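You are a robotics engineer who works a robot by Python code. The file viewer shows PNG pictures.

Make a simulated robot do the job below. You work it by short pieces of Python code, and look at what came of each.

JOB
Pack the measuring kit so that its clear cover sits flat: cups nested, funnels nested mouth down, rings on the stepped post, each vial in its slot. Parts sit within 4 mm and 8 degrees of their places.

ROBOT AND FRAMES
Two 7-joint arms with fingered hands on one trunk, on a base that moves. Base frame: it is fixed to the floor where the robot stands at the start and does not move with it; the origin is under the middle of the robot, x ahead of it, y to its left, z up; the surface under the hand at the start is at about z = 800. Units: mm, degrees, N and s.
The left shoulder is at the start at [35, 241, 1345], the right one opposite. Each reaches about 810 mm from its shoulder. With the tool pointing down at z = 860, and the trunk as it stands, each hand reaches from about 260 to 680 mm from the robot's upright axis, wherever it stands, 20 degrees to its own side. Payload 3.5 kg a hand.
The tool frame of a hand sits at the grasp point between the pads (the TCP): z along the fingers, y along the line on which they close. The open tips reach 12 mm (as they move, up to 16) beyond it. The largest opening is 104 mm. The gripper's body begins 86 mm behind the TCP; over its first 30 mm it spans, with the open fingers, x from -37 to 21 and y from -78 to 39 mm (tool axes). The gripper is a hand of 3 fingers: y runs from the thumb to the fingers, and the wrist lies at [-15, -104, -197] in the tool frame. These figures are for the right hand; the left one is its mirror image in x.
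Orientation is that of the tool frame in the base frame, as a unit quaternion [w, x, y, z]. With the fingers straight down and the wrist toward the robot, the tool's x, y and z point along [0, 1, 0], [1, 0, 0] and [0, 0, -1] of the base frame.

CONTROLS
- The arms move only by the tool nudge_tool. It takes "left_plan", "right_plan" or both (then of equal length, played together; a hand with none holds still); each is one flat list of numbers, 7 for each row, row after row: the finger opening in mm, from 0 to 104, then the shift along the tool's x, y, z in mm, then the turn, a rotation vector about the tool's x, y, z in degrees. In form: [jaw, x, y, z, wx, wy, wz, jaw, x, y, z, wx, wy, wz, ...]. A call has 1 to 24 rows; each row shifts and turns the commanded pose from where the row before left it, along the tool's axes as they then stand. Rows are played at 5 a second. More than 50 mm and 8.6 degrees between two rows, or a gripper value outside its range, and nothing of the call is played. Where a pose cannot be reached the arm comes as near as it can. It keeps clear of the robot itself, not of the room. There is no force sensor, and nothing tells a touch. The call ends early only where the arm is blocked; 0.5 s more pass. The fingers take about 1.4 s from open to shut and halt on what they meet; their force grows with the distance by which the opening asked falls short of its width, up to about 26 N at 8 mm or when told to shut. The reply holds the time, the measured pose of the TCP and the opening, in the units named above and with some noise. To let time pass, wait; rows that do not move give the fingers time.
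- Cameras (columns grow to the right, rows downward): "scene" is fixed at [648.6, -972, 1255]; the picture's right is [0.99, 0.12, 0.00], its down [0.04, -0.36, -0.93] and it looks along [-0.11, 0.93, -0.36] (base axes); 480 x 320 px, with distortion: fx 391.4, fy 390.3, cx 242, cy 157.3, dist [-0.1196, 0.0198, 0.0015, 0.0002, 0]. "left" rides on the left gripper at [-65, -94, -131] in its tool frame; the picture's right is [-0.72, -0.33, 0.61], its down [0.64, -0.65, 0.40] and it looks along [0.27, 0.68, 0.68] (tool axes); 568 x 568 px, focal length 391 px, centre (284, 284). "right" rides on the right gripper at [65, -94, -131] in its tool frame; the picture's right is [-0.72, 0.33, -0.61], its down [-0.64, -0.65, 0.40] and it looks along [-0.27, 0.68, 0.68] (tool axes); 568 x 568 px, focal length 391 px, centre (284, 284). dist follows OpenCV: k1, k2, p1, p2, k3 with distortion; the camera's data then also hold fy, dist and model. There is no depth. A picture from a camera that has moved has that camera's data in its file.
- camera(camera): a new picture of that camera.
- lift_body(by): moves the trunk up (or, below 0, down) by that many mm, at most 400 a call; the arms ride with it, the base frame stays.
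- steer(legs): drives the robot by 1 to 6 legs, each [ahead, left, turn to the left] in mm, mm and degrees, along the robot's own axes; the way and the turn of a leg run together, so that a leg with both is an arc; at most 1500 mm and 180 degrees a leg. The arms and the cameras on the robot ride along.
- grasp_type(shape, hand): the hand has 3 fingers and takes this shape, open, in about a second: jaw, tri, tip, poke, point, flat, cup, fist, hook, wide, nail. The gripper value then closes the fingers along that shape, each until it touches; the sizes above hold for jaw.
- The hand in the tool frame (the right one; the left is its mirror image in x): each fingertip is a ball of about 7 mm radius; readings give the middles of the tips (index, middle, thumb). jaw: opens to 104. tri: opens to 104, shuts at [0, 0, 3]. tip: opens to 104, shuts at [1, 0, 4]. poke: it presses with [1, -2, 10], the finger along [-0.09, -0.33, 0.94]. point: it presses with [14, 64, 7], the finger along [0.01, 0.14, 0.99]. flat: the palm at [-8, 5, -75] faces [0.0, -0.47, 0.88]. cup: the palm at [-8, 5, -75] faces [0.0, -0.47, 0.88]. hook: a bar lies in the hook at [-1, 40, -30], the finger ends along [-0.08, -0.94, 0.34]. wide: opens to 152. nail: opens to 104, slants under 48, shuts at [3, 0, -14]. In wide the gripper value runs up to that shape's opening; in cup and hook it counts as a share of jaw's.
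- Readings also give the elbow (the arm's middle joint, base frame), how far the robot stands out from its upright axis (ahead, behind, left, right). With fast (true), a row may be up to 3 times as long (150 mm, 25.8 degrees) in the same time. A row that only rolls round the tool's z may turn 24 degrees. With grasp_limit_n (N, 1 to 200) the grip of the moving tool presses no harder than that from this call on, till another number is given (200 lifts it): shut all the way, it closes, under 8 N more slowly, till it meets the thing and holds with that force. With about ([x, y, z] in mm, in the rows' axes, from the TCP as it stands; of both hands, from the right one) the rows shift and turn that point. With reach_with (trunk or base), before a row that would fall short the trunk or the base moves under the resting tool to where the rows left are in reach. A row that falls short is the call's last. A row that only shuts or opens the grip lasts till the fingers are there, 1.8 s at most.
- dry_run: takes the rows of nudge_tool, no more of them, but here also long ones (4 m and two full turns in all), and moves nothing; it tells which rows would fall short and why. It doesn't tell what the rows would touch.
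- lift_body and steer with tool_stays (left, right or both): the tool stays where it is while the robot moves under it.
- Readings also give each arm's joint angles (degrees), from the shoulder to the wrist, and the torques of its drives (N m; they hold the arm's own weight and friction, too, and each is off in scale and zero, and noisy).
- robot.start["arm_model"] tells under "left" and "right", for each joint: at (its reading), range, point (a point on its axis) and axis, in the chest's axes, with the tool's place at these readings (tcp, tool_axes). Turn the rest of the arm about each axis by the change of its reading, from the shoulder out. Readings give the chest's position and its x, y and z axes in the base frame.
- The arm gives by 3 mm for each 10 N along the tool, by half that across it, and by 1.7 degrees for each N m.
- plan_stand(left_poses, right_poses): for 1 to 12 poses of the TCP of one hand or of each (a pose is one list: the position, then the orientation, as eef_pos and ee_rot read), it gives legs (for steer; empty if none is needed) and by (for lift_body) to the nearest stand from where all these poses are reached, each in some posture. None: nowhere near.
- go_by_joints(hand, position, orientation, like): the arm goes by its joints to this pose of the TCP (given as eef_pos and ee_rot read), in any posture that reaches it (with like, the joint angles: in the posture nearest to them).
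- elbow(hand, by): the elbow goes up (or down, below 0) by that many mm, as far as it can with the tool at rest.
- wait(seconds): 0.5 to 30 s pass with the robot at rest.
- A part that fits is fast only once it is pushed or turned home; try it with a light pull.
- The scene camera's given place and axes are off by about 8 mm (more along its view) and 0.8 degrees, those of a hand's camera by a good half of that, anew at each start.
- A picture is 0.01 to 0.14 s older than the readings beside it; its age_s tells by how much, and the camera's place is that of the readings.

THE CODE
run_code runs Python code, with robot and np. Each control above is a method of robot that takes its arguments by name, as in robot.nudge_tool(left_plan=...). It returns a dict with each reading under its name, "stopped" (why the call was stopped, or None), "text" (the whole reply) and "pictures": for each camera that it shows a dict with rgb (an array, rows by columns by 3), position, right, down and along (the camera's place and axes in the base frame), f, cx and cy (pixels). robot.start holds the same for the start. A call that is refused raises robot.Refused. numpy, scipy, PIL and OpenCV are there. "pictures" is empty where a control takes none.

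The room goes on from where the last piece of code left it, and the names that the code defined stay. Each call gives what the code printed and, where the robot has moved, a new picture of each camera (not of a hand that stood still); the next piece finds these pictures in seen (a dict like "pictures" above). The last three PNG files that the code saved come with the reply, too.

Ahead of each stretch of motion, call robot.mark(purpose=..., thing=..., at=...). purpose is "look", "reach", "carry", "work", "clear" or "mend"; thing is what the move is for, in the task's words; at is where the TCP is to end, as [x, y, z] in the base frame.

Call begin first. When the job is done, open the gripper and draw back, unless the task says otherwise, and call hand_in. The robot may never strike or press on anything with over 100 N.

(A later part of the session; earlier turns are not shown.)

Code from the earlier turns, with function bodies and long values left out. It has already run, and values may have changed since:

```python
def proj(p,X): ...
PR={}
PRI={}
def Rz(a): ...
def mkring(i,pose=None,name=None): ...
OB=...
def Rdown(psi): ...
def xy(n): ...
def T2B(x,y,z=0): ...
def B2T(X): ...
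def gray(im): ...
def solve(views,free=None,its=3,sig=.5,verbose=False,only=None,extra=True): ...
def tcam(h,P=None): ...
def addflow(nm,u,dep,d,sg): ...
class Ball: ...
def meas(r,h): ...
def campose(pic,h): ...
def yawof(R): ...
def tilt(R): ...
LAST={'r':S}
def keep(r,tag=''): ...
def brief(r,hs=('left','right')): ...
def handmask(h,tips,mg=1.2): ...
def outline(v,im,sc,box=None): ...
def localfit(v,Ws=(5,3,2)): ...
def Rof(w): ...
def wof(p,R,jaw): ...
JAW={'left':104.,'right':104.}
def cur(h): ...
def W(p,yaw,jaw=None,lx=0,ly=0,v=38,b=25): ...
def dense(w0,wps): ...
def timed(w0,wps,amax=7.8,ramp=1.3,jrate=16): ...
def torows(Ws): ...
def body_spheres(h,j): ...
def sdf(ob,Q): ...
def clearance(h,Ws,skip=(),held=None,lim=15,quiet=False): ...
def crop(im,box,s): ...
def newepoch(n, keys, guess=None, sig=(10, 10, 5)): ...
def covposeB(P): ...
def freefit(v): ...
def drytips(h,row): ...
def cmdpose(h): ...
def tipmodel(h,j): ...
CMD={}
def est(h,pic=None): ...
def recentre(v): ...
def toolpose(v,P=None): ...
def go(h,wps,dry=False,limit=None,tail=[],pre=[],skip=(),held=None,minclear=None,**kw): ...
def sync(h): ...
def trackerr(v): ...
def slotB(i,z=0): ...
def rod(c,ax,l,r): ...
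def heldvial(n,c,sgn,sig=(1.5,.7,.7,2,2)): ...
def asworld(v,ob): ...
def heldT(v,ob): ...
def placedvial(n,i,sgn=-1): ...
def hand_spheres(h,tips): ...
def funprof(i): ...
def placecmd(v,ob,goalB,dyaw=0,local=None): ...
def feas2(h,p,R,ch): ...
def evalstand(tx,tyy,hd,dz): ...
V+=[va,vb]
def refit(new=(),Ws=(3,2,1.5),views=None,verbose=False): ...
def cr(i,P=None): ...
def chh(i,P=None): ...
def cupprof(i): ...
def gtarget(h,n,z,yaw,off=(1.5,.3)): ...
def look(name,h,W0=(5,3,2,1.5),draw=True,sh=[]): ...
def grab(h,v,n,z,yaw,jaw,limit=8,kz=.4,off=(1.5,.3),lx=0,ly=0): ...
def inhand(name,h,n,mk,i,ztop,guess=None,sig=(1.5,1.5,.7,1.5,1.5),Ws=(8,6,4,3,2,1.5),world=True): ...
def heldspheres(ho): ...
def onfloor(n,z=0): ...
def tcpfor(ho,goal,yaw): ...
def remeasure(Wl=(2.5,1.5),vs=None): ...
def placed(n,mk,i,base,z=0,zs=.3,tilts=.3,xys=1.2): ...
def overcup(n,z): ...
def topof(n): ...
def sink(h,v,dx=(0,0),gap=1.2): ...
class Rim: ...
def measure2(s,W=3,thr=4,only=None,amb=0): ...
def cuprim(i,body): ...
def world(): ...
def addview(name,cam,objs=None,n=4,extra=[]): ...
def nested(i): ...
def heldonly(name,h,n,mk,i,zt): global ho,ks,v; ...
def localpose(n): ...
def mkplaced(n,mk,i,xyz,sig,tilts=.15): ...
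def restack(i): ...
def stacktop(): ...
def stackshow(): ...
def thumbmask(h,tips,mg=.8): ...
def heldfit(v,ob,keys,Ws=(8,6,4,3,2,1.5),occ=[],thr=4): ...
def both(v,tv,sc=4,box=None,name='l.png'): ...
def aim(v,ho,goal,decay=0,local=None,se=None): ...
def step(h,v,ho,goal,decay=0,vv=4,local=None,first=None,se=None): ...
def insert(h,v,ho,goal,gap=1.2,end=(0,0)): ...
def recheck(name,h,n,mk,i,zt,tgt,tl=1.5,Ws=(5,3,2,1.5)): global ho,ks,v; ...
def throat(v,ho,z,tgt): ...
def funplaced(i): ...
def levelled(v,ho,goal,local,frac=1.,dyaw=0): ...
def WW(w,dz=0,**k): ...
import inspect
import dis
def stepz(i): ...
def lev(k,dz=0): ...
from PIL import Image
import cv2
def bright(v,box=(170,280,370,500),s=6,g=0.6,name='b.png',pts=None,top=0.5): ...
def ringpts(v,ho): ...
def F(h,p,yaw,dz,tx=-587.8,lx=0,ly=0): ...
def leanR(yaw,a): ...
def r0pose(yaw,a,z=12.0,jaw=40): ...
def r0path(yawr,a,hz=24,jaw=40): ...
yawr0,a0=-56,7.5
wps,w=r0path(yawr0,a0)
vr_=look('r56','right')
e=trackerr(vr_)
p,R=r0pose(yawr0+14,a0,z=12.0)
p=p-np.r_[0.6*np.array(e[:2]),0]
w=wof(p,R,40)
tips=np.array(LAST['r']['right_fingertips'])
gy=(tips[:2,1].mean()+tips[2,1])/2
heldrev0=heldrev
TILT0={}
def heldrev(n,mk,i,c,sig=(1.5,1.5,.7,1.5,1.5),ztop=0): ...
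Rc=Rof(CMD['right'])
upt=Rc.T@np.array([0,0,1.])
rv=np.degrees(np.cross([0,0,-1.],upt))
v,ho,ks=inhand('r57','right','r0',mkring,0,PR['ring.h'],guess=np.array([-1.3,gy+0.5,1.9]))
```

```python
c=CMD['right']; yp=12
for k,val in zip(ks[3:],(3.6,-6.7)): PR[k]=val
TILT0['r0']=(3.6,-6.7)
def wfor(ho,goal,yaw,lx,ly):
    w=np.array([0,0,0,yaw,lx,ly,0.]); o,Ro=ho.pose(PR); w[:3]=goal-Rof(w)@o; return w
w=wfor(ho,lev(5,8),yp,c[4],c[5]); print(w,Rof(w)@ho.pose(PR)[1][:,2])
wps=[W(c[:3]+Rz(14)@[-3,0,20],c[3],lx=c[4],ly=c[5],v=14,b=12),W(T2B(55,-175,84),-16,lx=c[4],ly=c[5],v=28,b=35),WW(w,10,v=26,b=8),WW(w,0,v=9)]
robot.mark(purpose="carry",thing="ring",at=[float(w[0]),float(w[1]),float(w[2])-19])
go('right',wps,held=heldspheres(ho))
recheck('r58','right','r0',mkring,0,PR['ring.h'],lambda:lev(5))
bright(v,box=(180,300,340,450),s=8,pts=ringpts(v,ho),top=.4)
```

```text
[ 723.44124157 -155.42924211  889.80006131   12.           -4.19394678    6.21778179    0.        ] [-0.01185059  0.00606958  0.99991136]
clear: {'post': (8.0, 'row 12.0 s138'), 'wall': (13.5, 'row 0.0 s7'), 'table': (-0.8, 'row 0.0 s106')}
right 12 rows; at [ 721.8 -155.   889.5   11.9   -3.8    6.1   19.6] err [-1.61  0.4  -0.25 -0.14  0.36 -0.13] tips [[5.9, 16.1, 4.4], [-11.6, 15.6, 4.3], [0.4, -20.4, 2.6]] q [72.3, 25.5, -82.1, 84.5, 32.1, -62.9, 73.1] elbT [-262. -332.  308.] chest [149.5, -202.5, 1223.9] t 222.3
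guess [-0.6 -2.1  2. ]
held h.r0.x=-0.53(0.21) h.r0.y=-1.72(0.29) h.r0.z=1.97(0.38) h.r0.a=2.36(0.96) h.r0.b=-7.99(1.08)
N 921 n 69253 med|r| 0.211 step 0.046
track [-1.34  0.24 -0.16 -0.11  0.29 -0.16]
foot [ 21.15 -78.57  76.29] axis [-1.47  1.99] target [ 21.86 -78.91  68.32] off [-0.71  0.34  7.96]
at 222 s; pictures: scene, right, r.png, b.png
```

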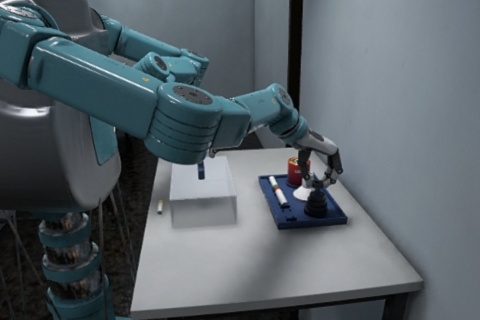

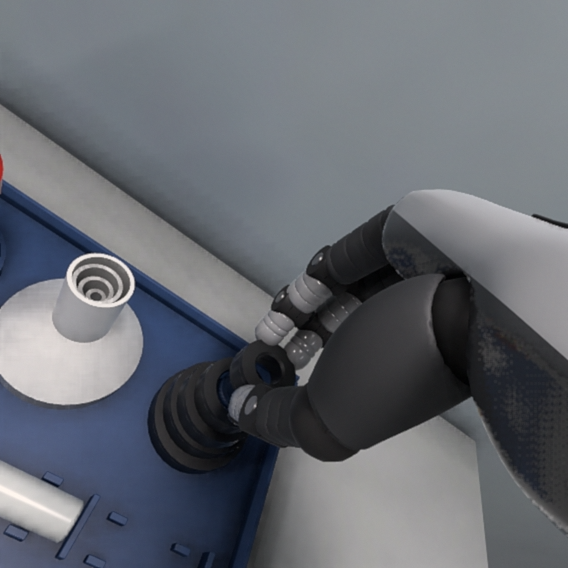

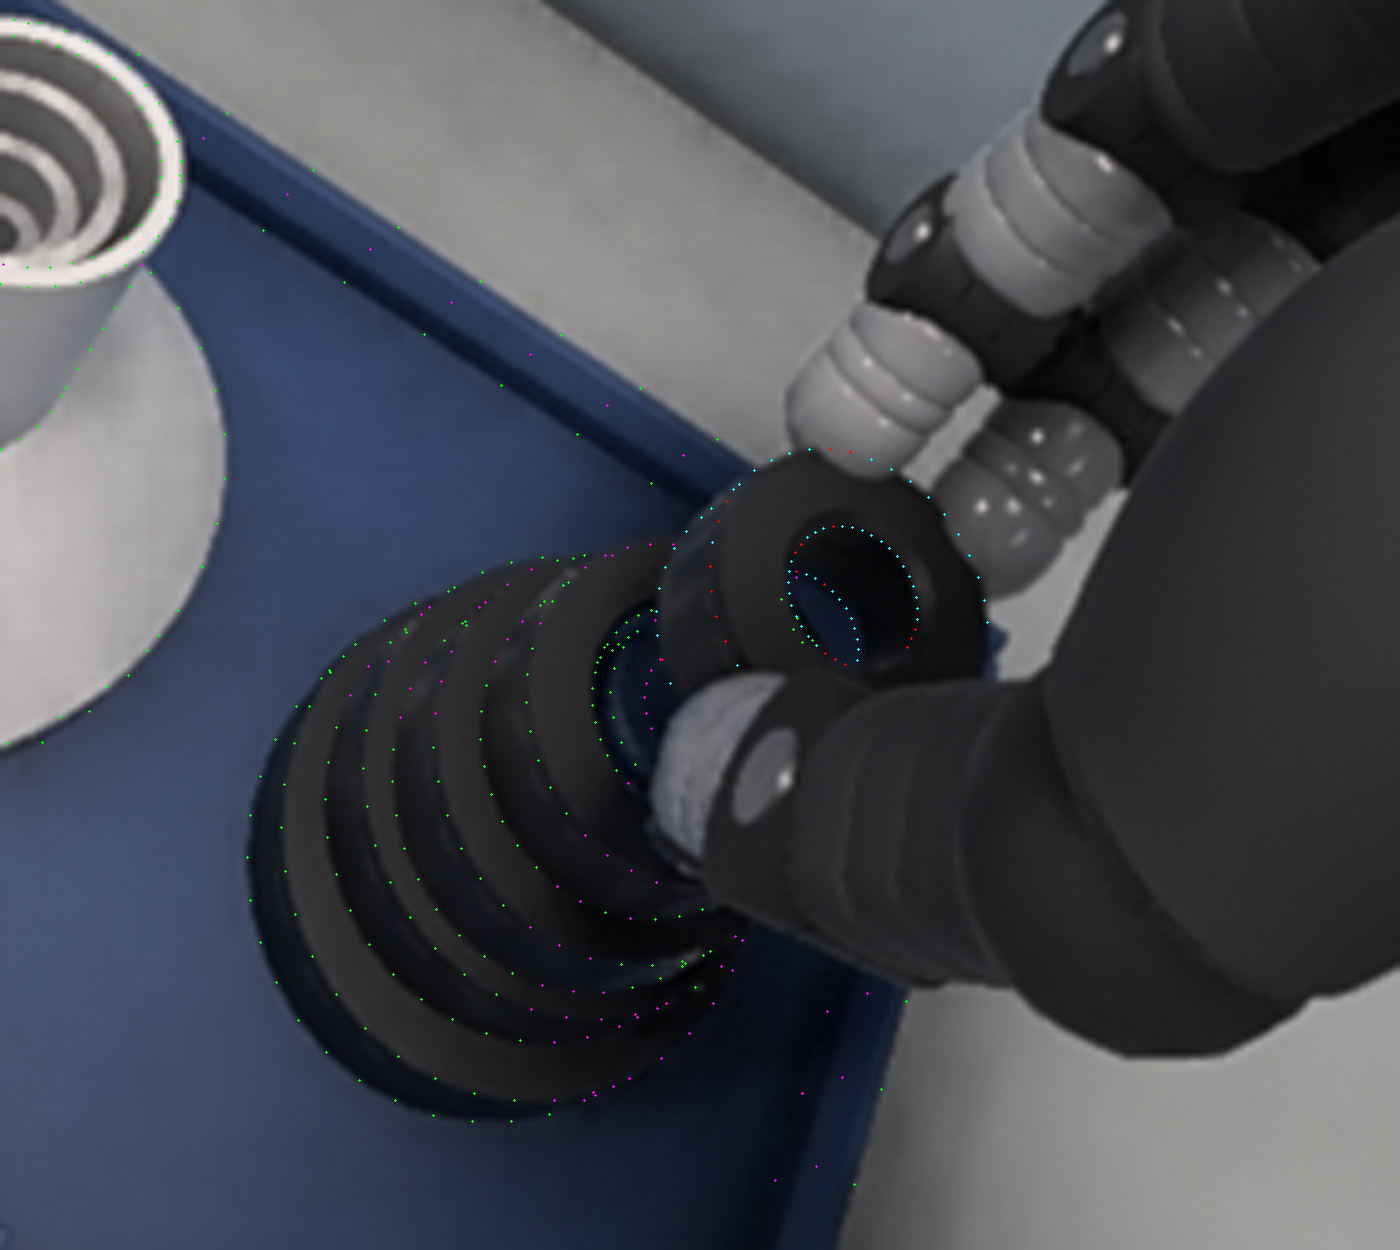

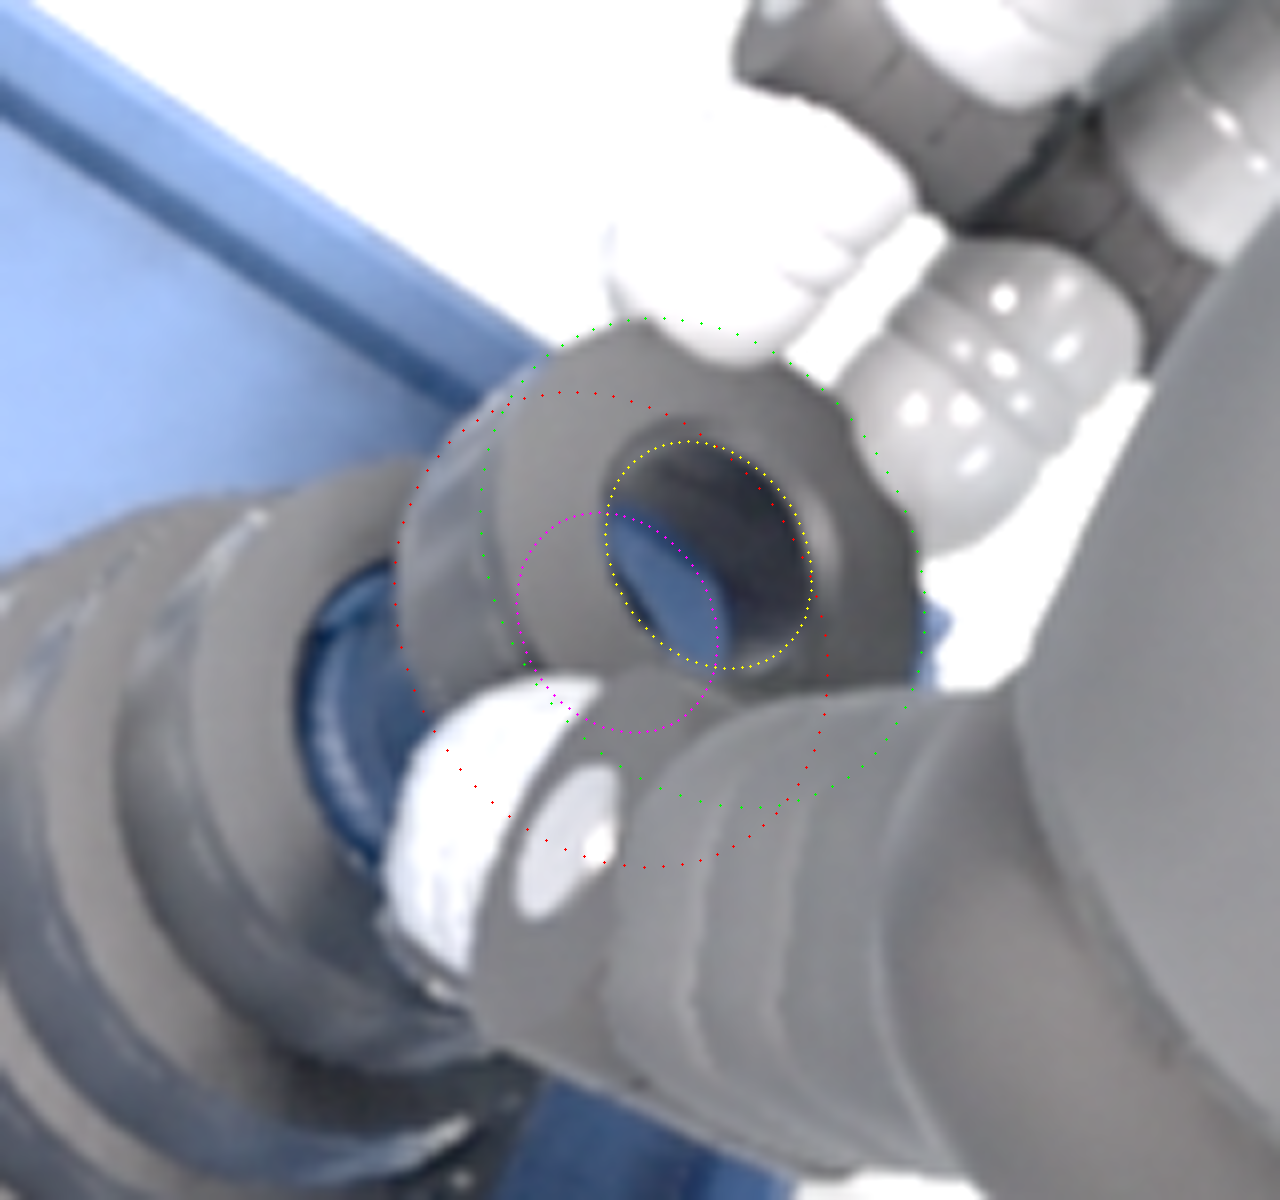

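```python
kv=[PR[k] for k in ks]
step('right',v,ho,lev(5,2.5)+Rz(14)@np.array([-.15,.1,0]),vv=3)
recheck('r59','right','r0',mkring,0,PR['ring.h'],lambda:lev(5))
```

```text
shift [ 0.61 -0.1  -5.46]
clear: {'post': (6.9, 'row 4.0 s79')}
right 4 rows; at [ 722.7 -154.8  884.5   11.8   -3.8    6.1   19.6] err [-1.36  0.72  0.17 -0.19  0.35 -0.08] tips [[5.9, 16.1, 4.4], [-11.6, 15.6, 4.3], [0.4, -20.4, 2.6]] q [71.8, 25.2, -82.1, 83.8, 31.8, -62.3, 73.1] elbT [-264. -330.  309.] chest [149.6, -202.4, 1223.9] t 223.3
guess [-0.5 -1.7  2. ]
held h.r0.x=-0.54(0.20) h.r0.y=-1.62(0.28) h.r0.z=1.89(0.37) h.r0.a=4.01(0.95) h.r0.b=-6.78(1.03)
N 927 n 69671 med|r| 0.21 step 0.046
track [-1.48  0.6   0.55 -0.2   0.31 -0.08]
foot [ 21.48 -78.19  71.59] axis [0.15 0.63] target [ 21.86 -78.91  68.33] off [-0.39  0.72  3.26]
at 223 s; pictures: scene, right, r.png
```

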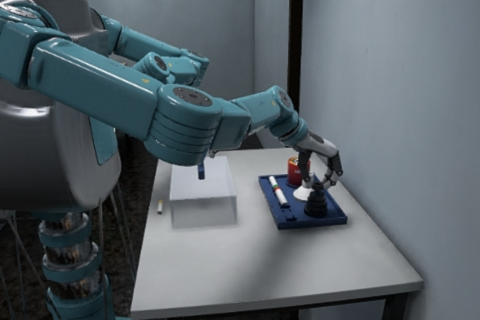

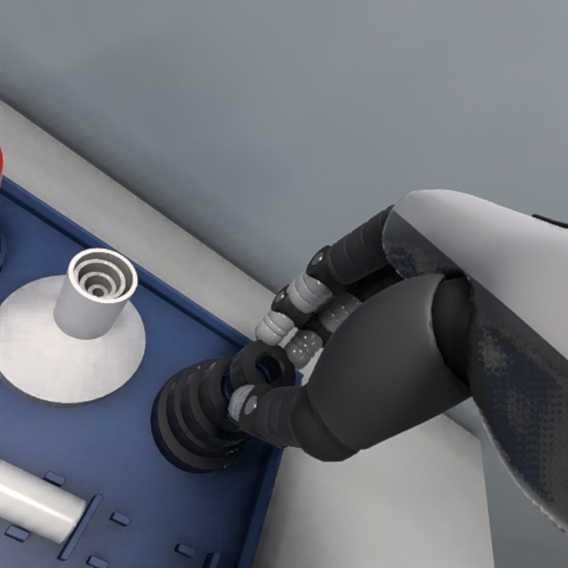

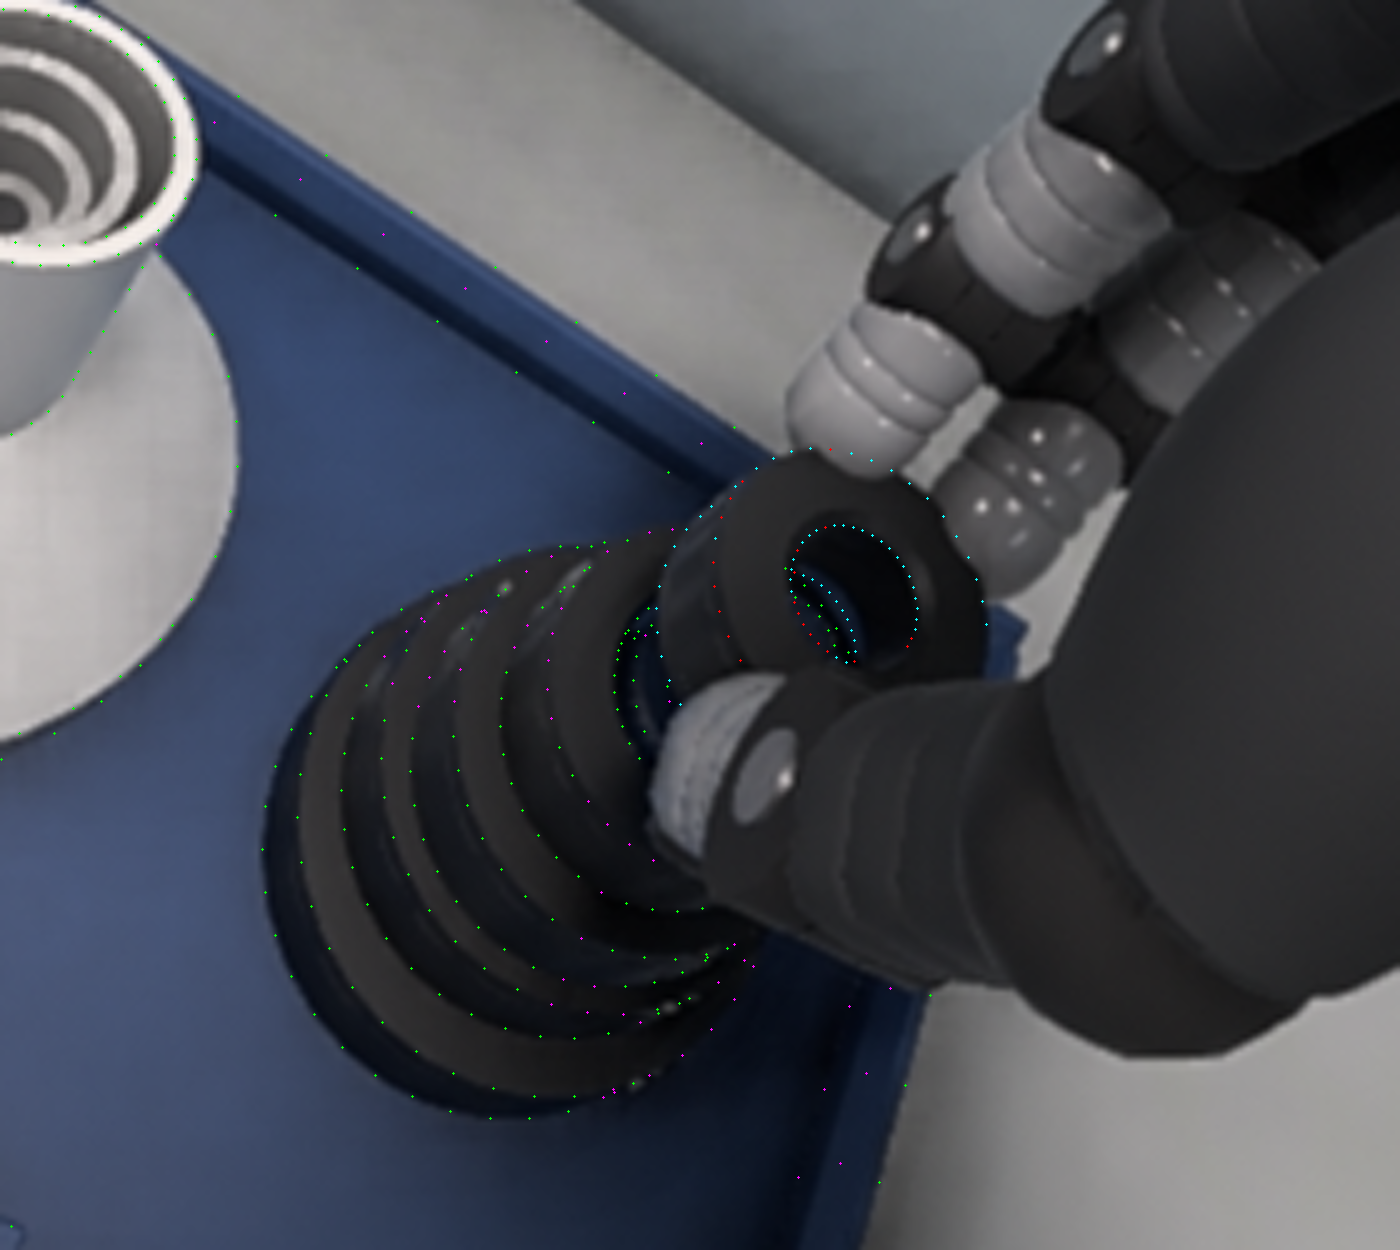

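```python
step('right',v,ho,lev(4,1.4)+Rz(14)@np.array([-.1,.25,0]),first=1.2,vv=3.5)
recheck('r60','right','r0',mkring,0,PR['ring.h'],lambda:lev(4))
```

```text
shift [  0.39  -0.38 -13.7 ]
clear: {'post': (1.5, 'row 4.8 s79'), 'r2': (13.2, 'row 6.0 s79'), 'r1': (2.8, 'row 6.0 s79')}
right 6 rows; at [ 722.9 -155.7  871.3   11.9   -3.9    6.1   20.6] err [-1.56  0.25  0.63 -0.15  0.34 -0.17] tips [[5.9, 16.1, 4.4], [-11.6, 15.6, 4.3], [0.4, -20.4, 2.6]] q [70.5, 24.8, -82.3, 82.2, 30.5, -60.7, 73.3] elbT [-271. -326.  301.] chest [149.4, -202.4, 1223.9] t 224.8
guess [-0.5 -1.6  1.9]
held h.r0.x=-0.49(0.19) h.r0.y=-1.76(0.28) h.r0.z=1.91(0.38) h.r0.a=4.37(0.99) h.r0.b=-5.74(1.02)
N 933 n 70048 med|r| 0.21 step 0.046
track [-0.84 -0.09  1.12 -0.18  0.26 -0.13]
foot [ 22.03 -79.25  58.42] axis [ 0.42 -0.36] target [ 21.87 -78.91  56.48] off [ 0.16 -0.35  1.93]
at 225 s; pictures: scene, right, r.png
```

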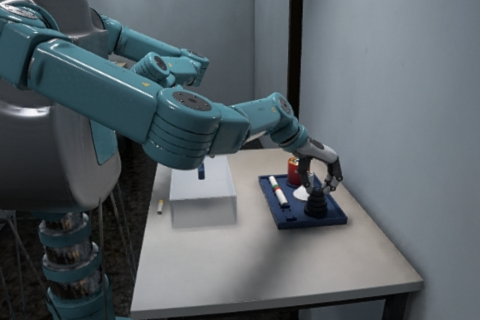

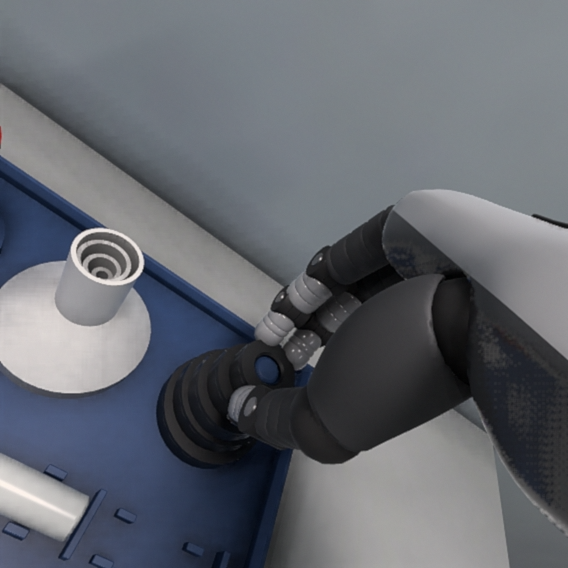

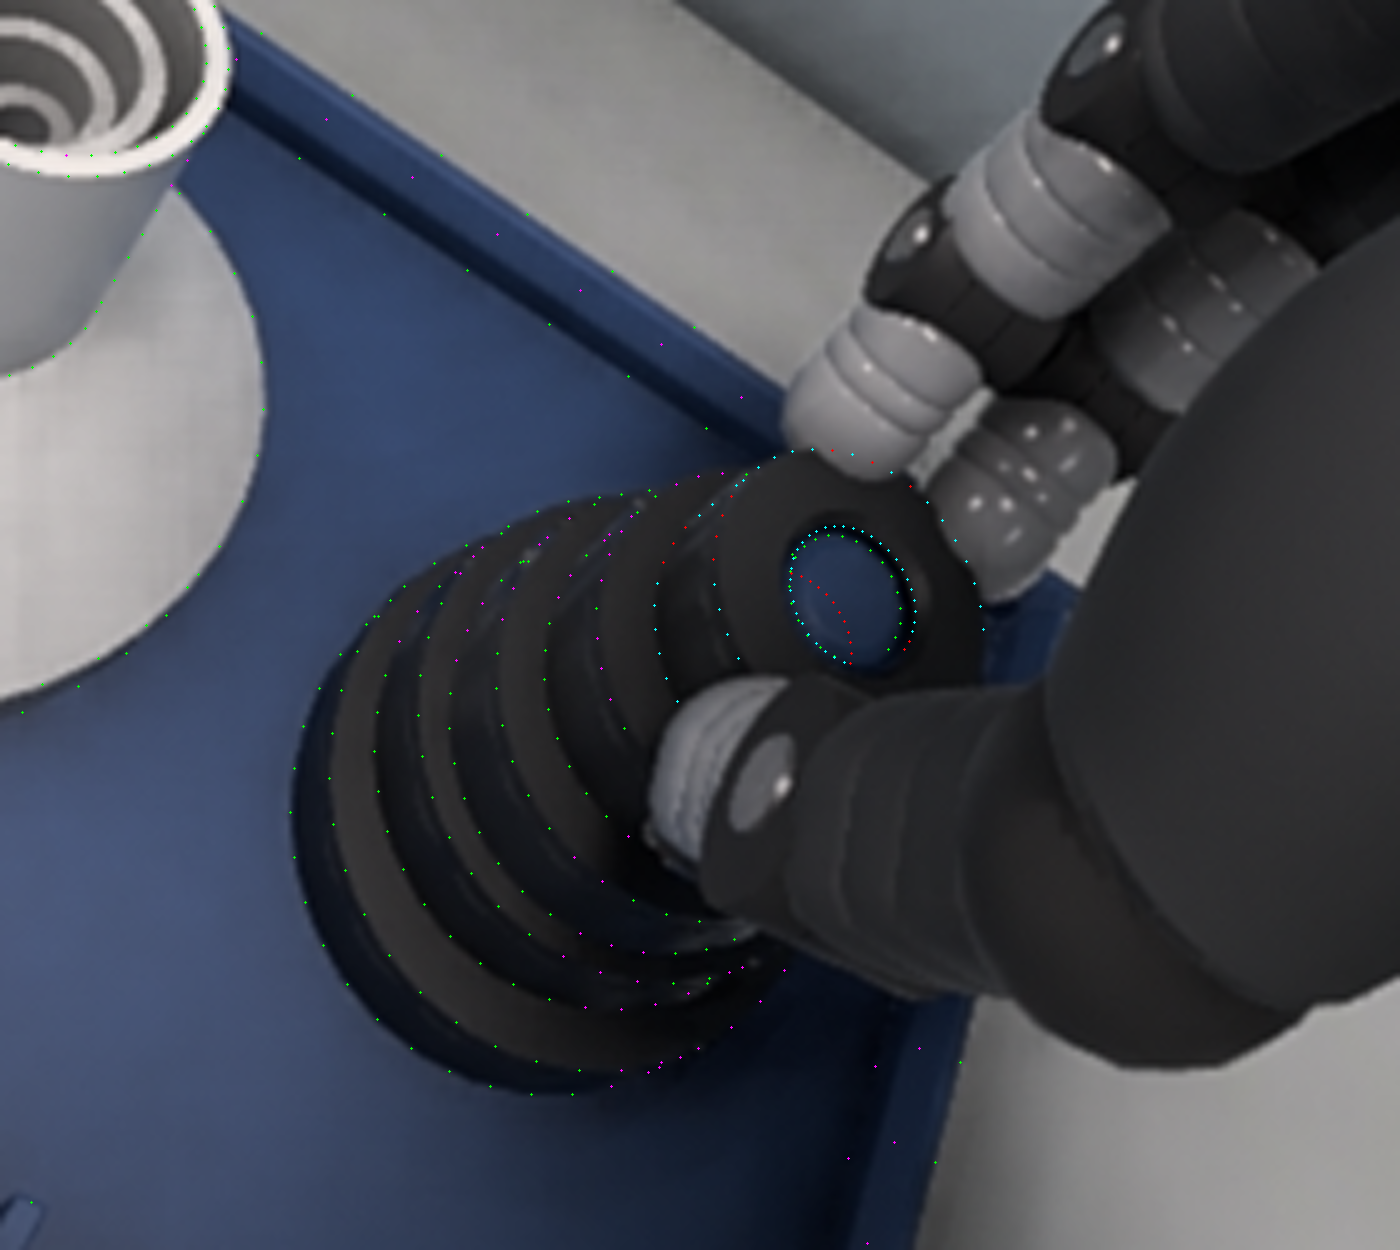

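```python
c=CMD['right']
robot.mark(purpose="clear",thing="ring",at=[float(c[0]),float(c[1]),float(c[2])+32])
go('right',[],tail=[40])
ob=mkplaced('r0',mkring,0,(PR['post.x'],PR['post.y'],4*PR['post.dh']),(1.5,1),tilts=.5)
go('right',[W(c[:3]+[0,0,32],14,40,v=16)],skip=('r0','r1','r2'))
v=look('r61','right')
print({k:round(float(PR[k]),2) for k in PR if k.startswith(ob.tag)})
cv_=OB['cov']; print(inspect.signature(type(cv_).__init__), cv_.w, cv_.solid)
g=cv_.geo(PR); print(type(g),len(g))
for x in g: print(np.round(np.array(x,dtype=float),1) if not isinstance(x,(list,tuple)) or len(x)<40 else len(x))
```

```text
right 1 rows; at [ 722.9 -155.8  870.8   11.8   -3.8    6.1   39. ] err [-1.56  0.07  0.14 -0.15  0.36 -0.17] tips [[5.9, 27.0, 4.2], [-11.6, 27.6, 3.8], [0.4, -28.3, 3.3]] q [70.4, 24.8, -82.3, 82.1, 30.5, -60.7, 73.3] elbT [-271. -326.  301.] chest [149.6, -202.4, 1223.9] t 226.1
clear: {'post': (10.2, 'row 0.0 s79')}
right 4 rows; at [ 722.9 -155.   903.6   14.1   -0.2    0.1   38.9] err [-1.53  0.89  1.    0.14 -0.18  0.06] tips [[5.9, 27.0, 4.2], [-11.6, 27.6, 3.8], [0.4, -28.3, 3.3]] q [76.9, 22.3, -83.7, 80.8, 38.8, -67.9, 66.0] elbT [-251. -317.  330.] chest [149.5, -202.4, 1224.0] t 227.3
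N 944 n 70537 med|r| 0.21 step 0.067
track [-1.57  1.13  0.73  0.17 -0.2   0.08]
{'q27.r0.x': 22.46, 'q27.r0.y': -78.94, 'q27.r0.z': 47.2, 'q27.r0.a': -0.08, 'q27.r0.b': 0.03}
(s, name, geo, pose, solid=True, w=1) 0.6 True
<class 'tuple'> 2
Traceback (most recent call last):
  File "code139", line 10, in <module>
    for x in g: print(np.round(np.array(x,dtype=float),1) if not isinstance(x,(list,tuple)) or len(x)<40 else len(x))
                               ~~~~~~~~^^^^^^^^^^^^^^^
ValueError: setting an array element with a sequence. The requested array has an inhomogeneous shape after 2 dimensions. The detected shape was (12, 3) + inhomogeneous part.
at 227 s; pictures: scene, right, r.png
```

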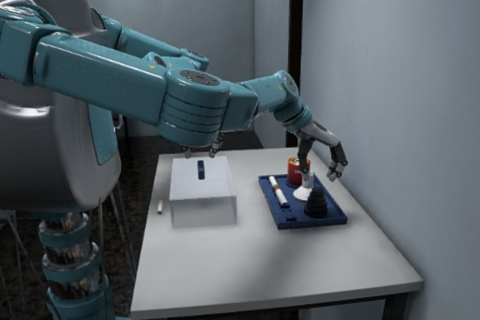

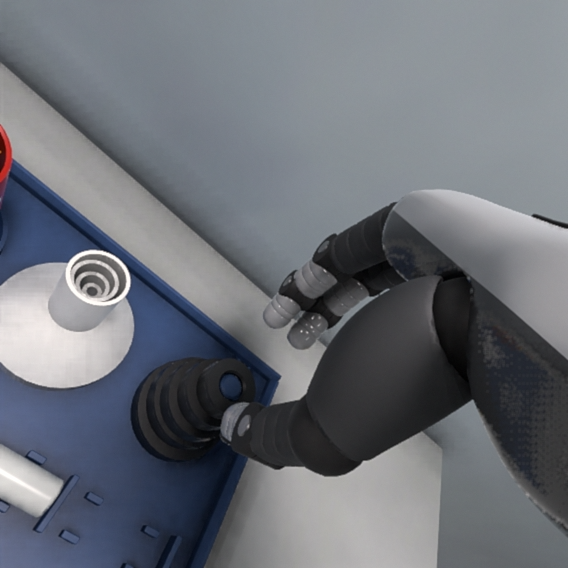

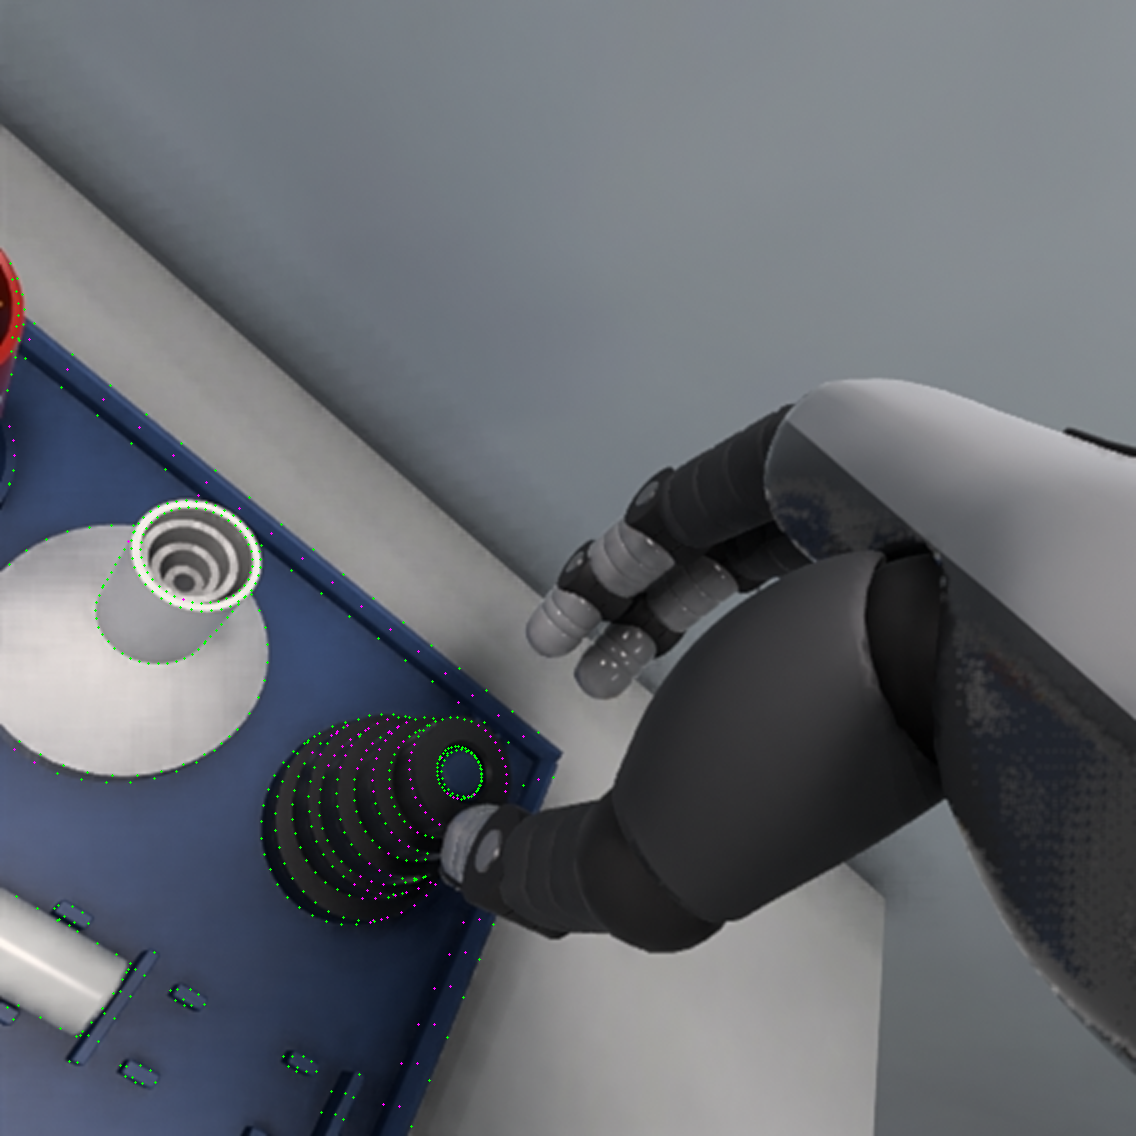

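```python
print(g[0][:3],g[1])
def vn(n): return [x for x in V if x.name==n][0]
def boxedges(hx,hy,z0,z1):
    C=[np.array([sx*hx,sy*hy,z]) for z in (z0,z1) for sx,sy in ((1,1),(1,-1),(-1,-1),(-1,1))]
    return [(C[i],C[j]) for i,j in ((0,1),(1,2),(2,3),(3,0),(4,5),(5,6),(6,7),(7,4),(0,4),(1,5),(2,6),(3,7))]
def covdraw(v,o,R,name,box=(0,0,568,568),s=2.5,lo=None,hi=None,dims=None):
    im=np.asarray(v.pic['rgb']).astype(float)[box[1]:box[3],box[0]:box[2]]
    if lo is not None: im=np.clip((im-lo)/(hi-lo),0,1)*255
    im=cv2.resize(im.astype(np.uint8),None,fx=s,fy=s,interpolation=cv2.INTER_CUBIC)
    hx,hy,h,kx,ky,kh=dims or [PR['cov.'+k] for k in ('hx','hy','h','kx','ky','kh')]
    c=v.camera()
    for E,col in ((boxedges(hx,hy,0,h),(255,0,0)),(boxedges(kx,ky,h,h+kh),(0,200,0))):
        for a,b in E:
            n=max(4,int(np.linalg.norm(b-a)/5))
            X=o+(a+np.linspace(0,1,n)[:,None]*(b-a))@R.T
            for q in np.asarray(proj(c,X))[:,:2]:
                if np.all(np.abs(q)<2000): cv2.circle(im,(int(round((q[0]-box[0]+.5)*s-.5)),int(round((q[1]-box[1]+.5)*s-.5))),1,col,-1)
    Image.fromarray(im).save(name)
o,R=cv_.pose(PR); print(o,R)
covdraw(vn('l48'),o,R,'c1.png',box=(170,140,568,568),s=3.2,lo=120,hi=235)
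covdraw(vn('r43'),o,R,'c2.png',box=(0,0,360,420),s=3.2,lo=90,hi=200)
covdraw(vn('r50'),o,R,'c3.png',box=(0,90,300,568),s=3,lo=110,hi=190)
```

```text
[((np.float64(-72.98272078712753), np.float64(-123.00687546840014), 0), (np.float64(72.98272078712753), np.float64(-123.00687546840014), 0), 14), ((np.float64(-72.98272078712753), np.float64(123.00687546840014), 0), (np.float64(72.98272078712753), np.float64(123.00687546840014), 0), 14), ((np.float64(-72.98272078712753), np.float64(-123.00687546840014), 0), (np.float64(-72.98272078712753), np.float64(123.00687546840014), 0), 20)] [((np.float64(-72.98272078712753), np.float64(-123.00687546840014), 0), (np.float64(72.98272078712753), np.float64(123.00687546840014), np.float64(72.24921766581515)))]
[ 442.57172876 -114.66513015  800.83446354] [[ 0.9695405  -0.24493106  0.        ]
 [ 0.24493106  0.9695405   0.        ]
 [ 0.          0.          1.        ]]
at 227 s; pictures: c1.png, c2.png, c3.png
```

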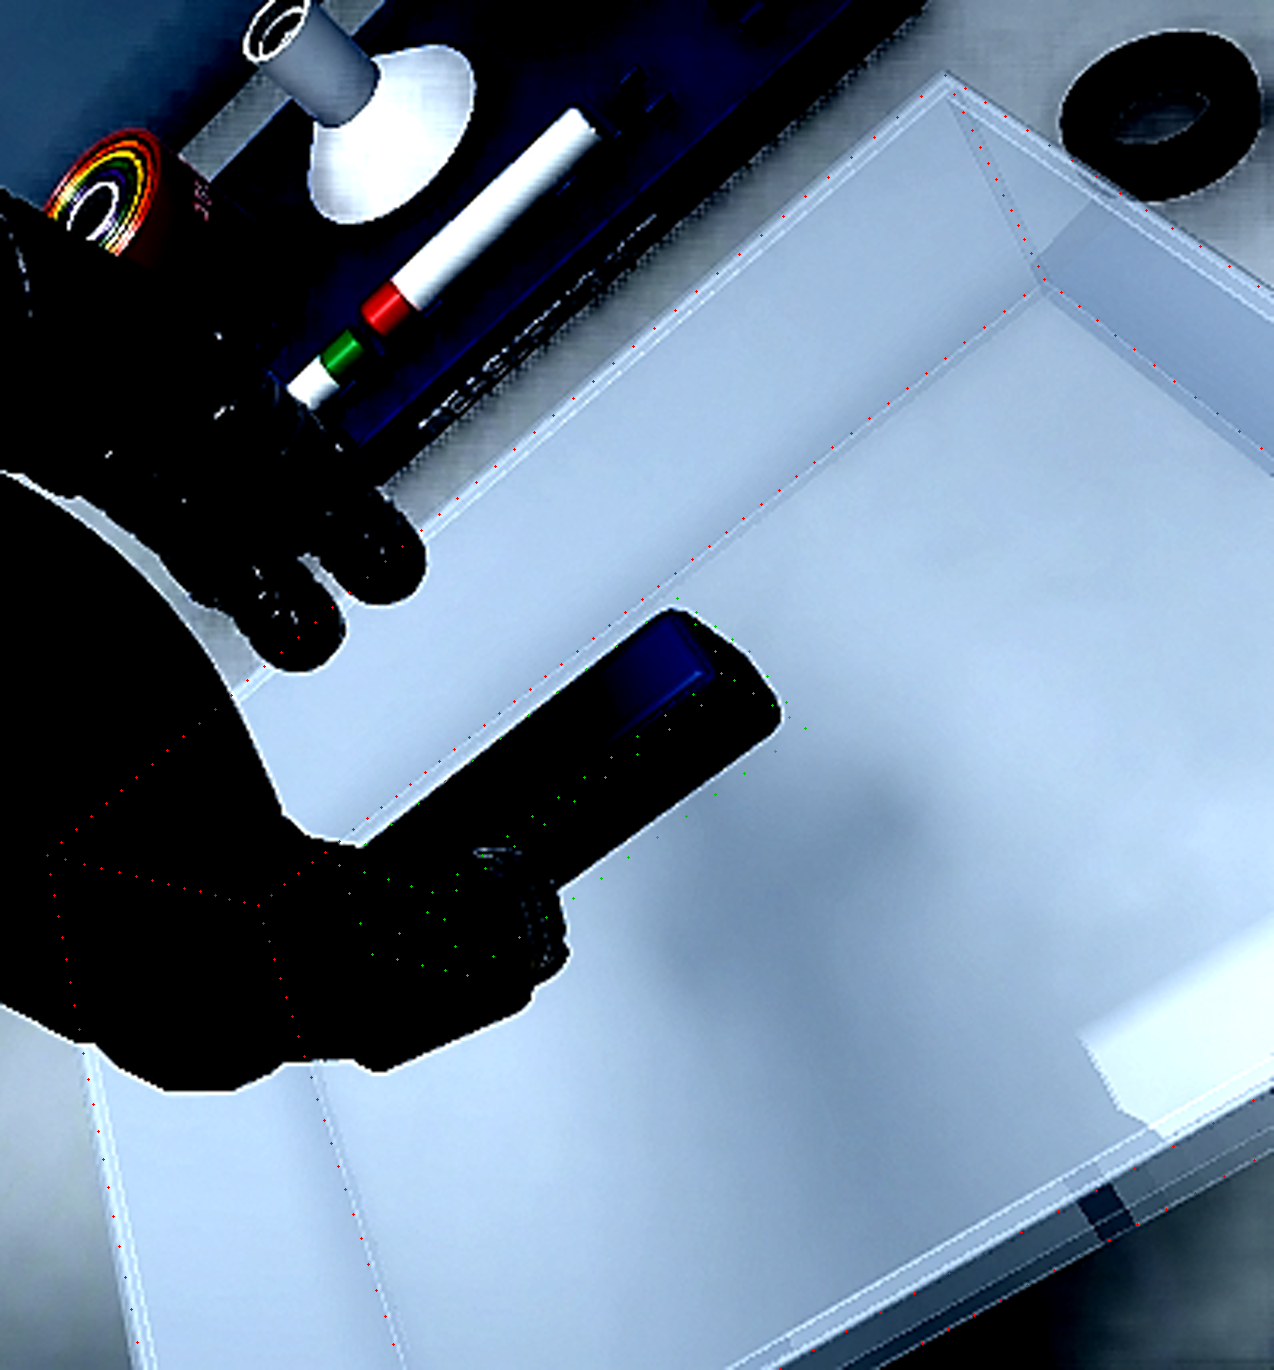

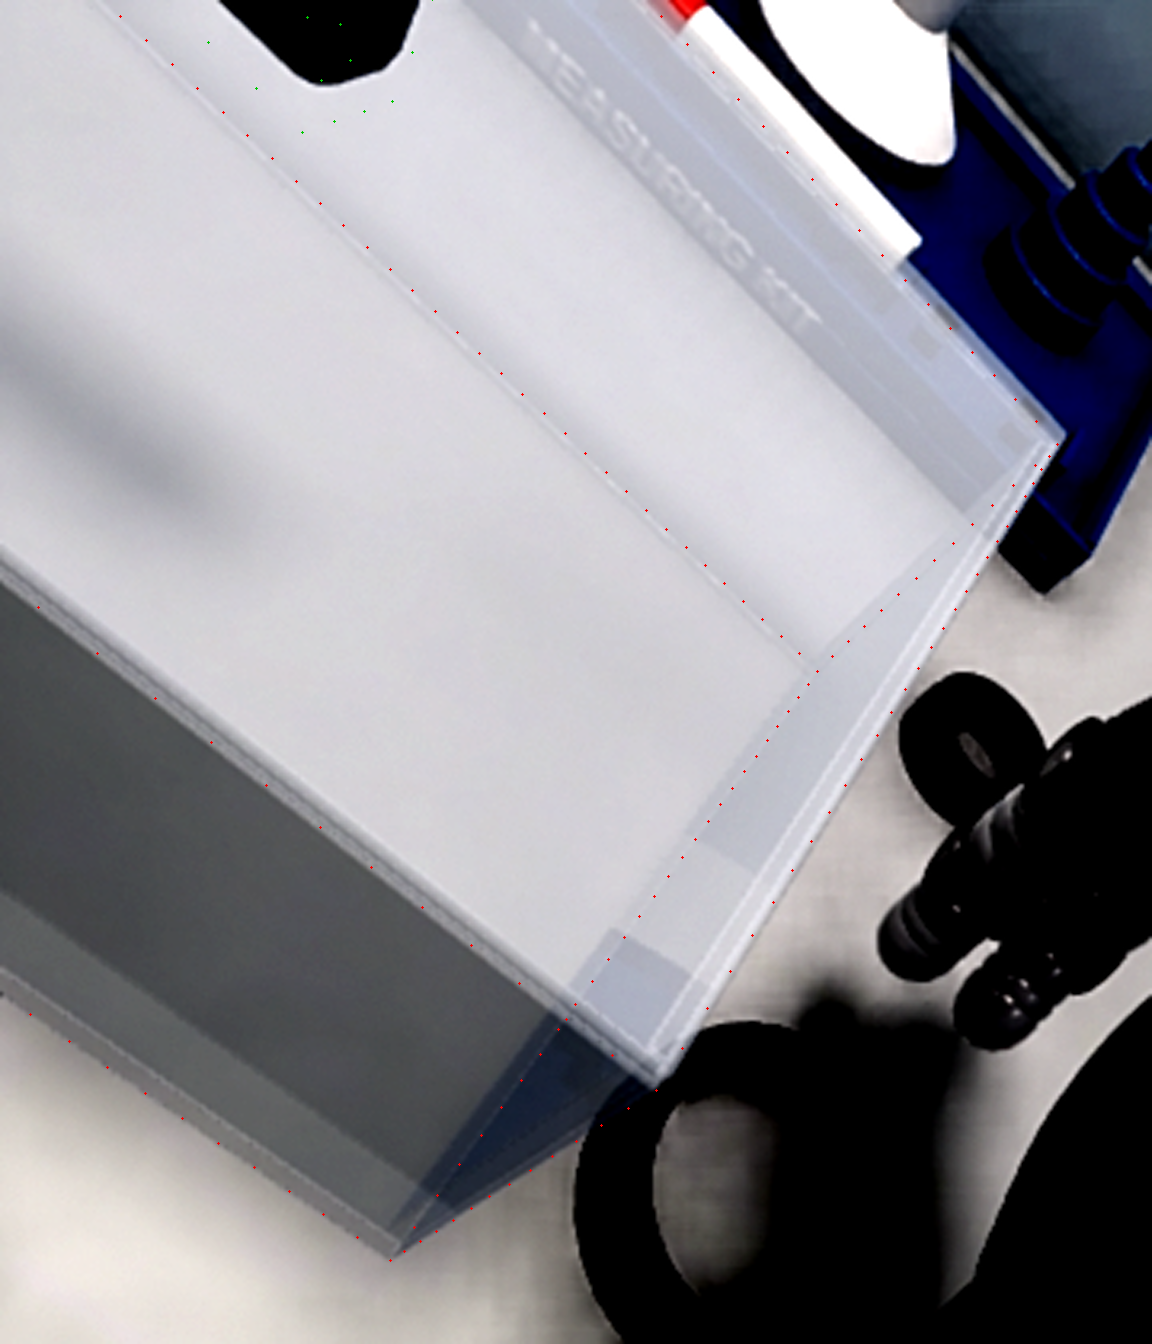

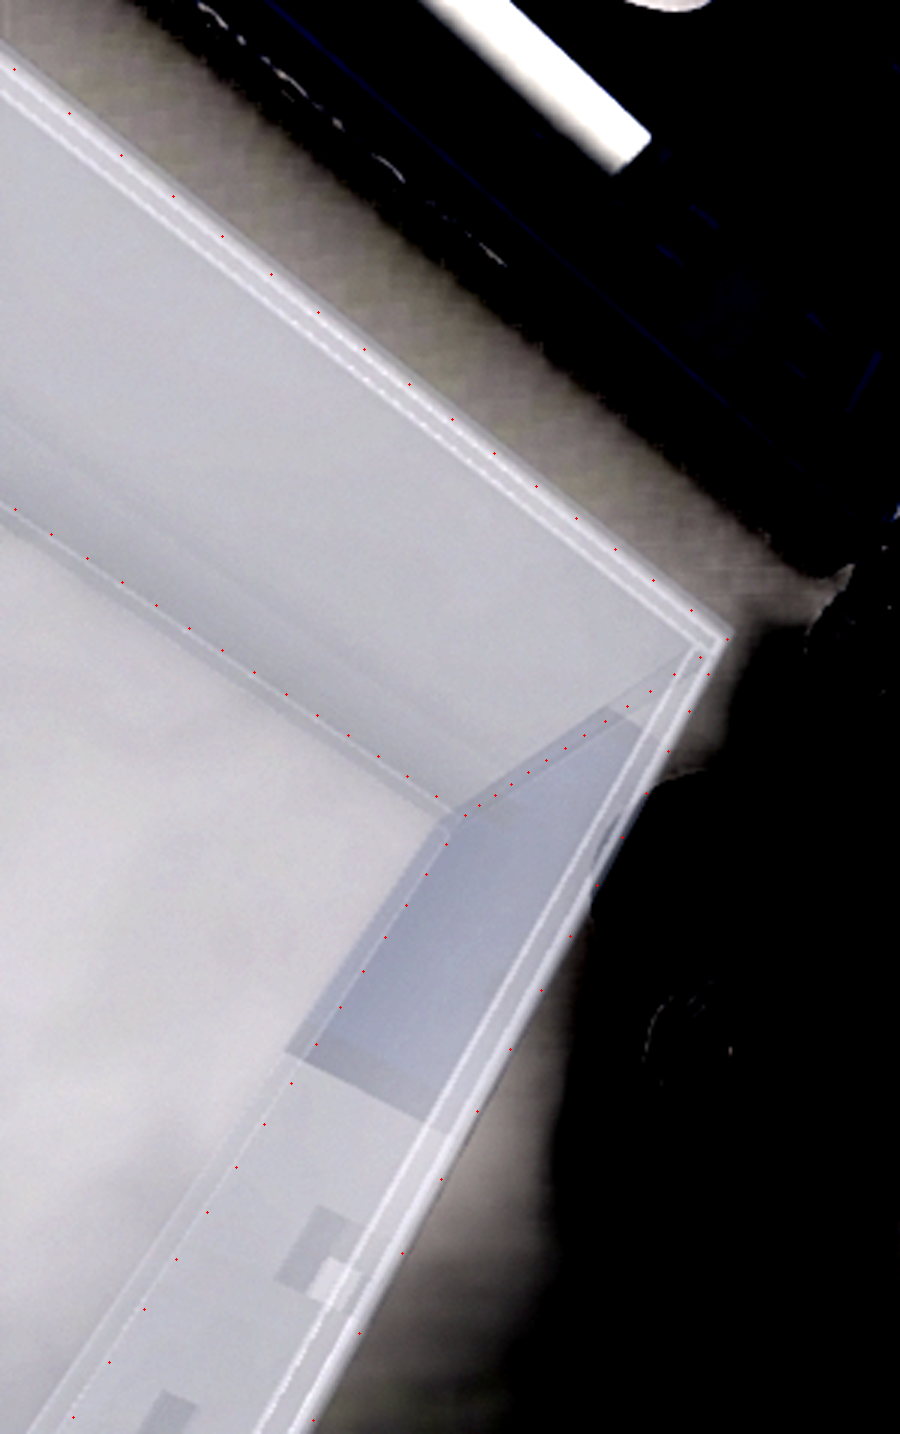

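```python
PR['cov.h']=72.9
vl=look('l49','left',draw=False)
e=trackerr(vl)
hc=np.array([PR['covB.x'],PR['covB.y'],PR['table.z']]); ycov=PR['covB.yaw']
tk=hc+Rdown(ycov)@np.array([-1.3,1,0])+np.array([0,0,88])-np.r_[0.6*np.array(e[:2]),0.4*e[2]]
print(tk,B2T(tk),PR['cov.h'])
def covspheres(o,R):
    hx,hy,h=73,123,73; L=[]
    for a,b in boxedges(hx,hy,0,h):
        n=int(np.linalg.norm(b-a)/12)+2
        for t in np.linspace(0,1,n): L.append([*(o+R@(a+t*(b-a))),1.0])
    return np.array(L)
Rt=Rdown(ycov); oc=Rt.T@(hc-tk); Rc_=Rt.T@Rz(ycov)
cs=covspheres(oc,Rc_); print(type(heldspheres(ho)),np.array(heldspheres(ho)).shape)
aside=T2B(-122,185,183)
lift=[W(tk+[0,0,20],ycov,0,v=10,b=10),W(T2B(-190,95,140),ycov,0,v=22,b=30),W(aside,ycov,0,v=24)]
go('left',[W(tk+[0,0,12],ycov,34,v=18,b=6),W(tk,ycov,34,v=8,b=0.1)]+lift,dry=True,skip=('cov','knob'))
```

```text
Traceback (most recent call last):
  File "code5", line 79, in visible
    m,r=ob.bound(PR); t=((m-X)*D).sum(1); dd=np.linalg.norm(X+D*t[:,None]-m,axis=1)
        ~~~~~~~~^^^^
  File "code5", line 57, in bound
    E,B=s.geo(P); o,R=s.pose(P); b=np.array(B,float).reshape(-1,3); return o+R@((b.max(0)+b.min(0))/2), np.linalg.norm(np.ptp(b,axis=0))/2
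        ~~~~~^^^
  File "code6", line 38, in slotgeo
    B.append(((x-g('hw'),g(f's{i}')-g('t')/2,0),(x+g('hw'),g(f's{i}')+g('t')/2,g('h')))); E+=boxedges(*B[-1],4,1)
                                                                                             ~~~~~~~~^^^^^^^^^^^^
  File "code140", line 4, in boxedges
    C=[np.array([sx*hx,sy*hy,z]) for z in (z0,z1) for sx,sy in ((1,1),(1,-1),(-1,-1),(-1,1))]
       ~~~~~~~~^^^^^^^^^^^^^^^^^
ValueError: setting an array element with a sequence. The requested array has an inhomogeneous shape after 1 dimensions. The detected shape was (3,) + inhomogeneous part.
at 227 s; pictures: none, as the robot has not moved
```

```python
import linecache,re
boxe=boxedges
for i in range(1,12):
    L=linecache.getlines(f'code{i}')
    for j,l in enumerate(L):
        if l.startswith('def boxedges'):
            k=j+1
            while k<len(L) and L[k].startswith(' '): k+=1
            src=''.join(L[j:k]); print(i,src)
names={}
for i in range(1,145):
    for l in linecache.getlines(f'code{i}'):
        m=re.match(r'(?:def|class) (\w+)',l)
        if m: names.setdefault(m.group(1),[]).append(i)
print({k:v_ for k,v_ in names.items() if max(v_)>80})
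print(len(V),V[-1].name)
```

```text
6 def boxedges(lo,hi,mx,my):
    (x0,y0,z0),(x1,y1,z1)=lo,hi; E=[]
    for z in(z0,z1):
        if mx: E+=[((x0,y0,z),(x1,y0,z),mx),((x0,y1,z),(x1,y1,z),mx)]
        if my: E+=[((x0,y0,z),(x0,y1,z),my),((x1,y0,z),(x1,y1,z),my)]
    return E

{'boxedges': [6, 140], 'heldrev': [40, 135], 'stepz': [100], 'lev': [101], 'bright': [103, 104], 'ringpts': [105], 'F': [121], 'leanR': [131], 'r0pose': [131], 'r0path': [132], 'wfor': [136], 'vn': [140], 'covdraw': [140], 'covspheres': [141]}
108 l49
at 227 s; pictures: none, as the robot has not moved
```

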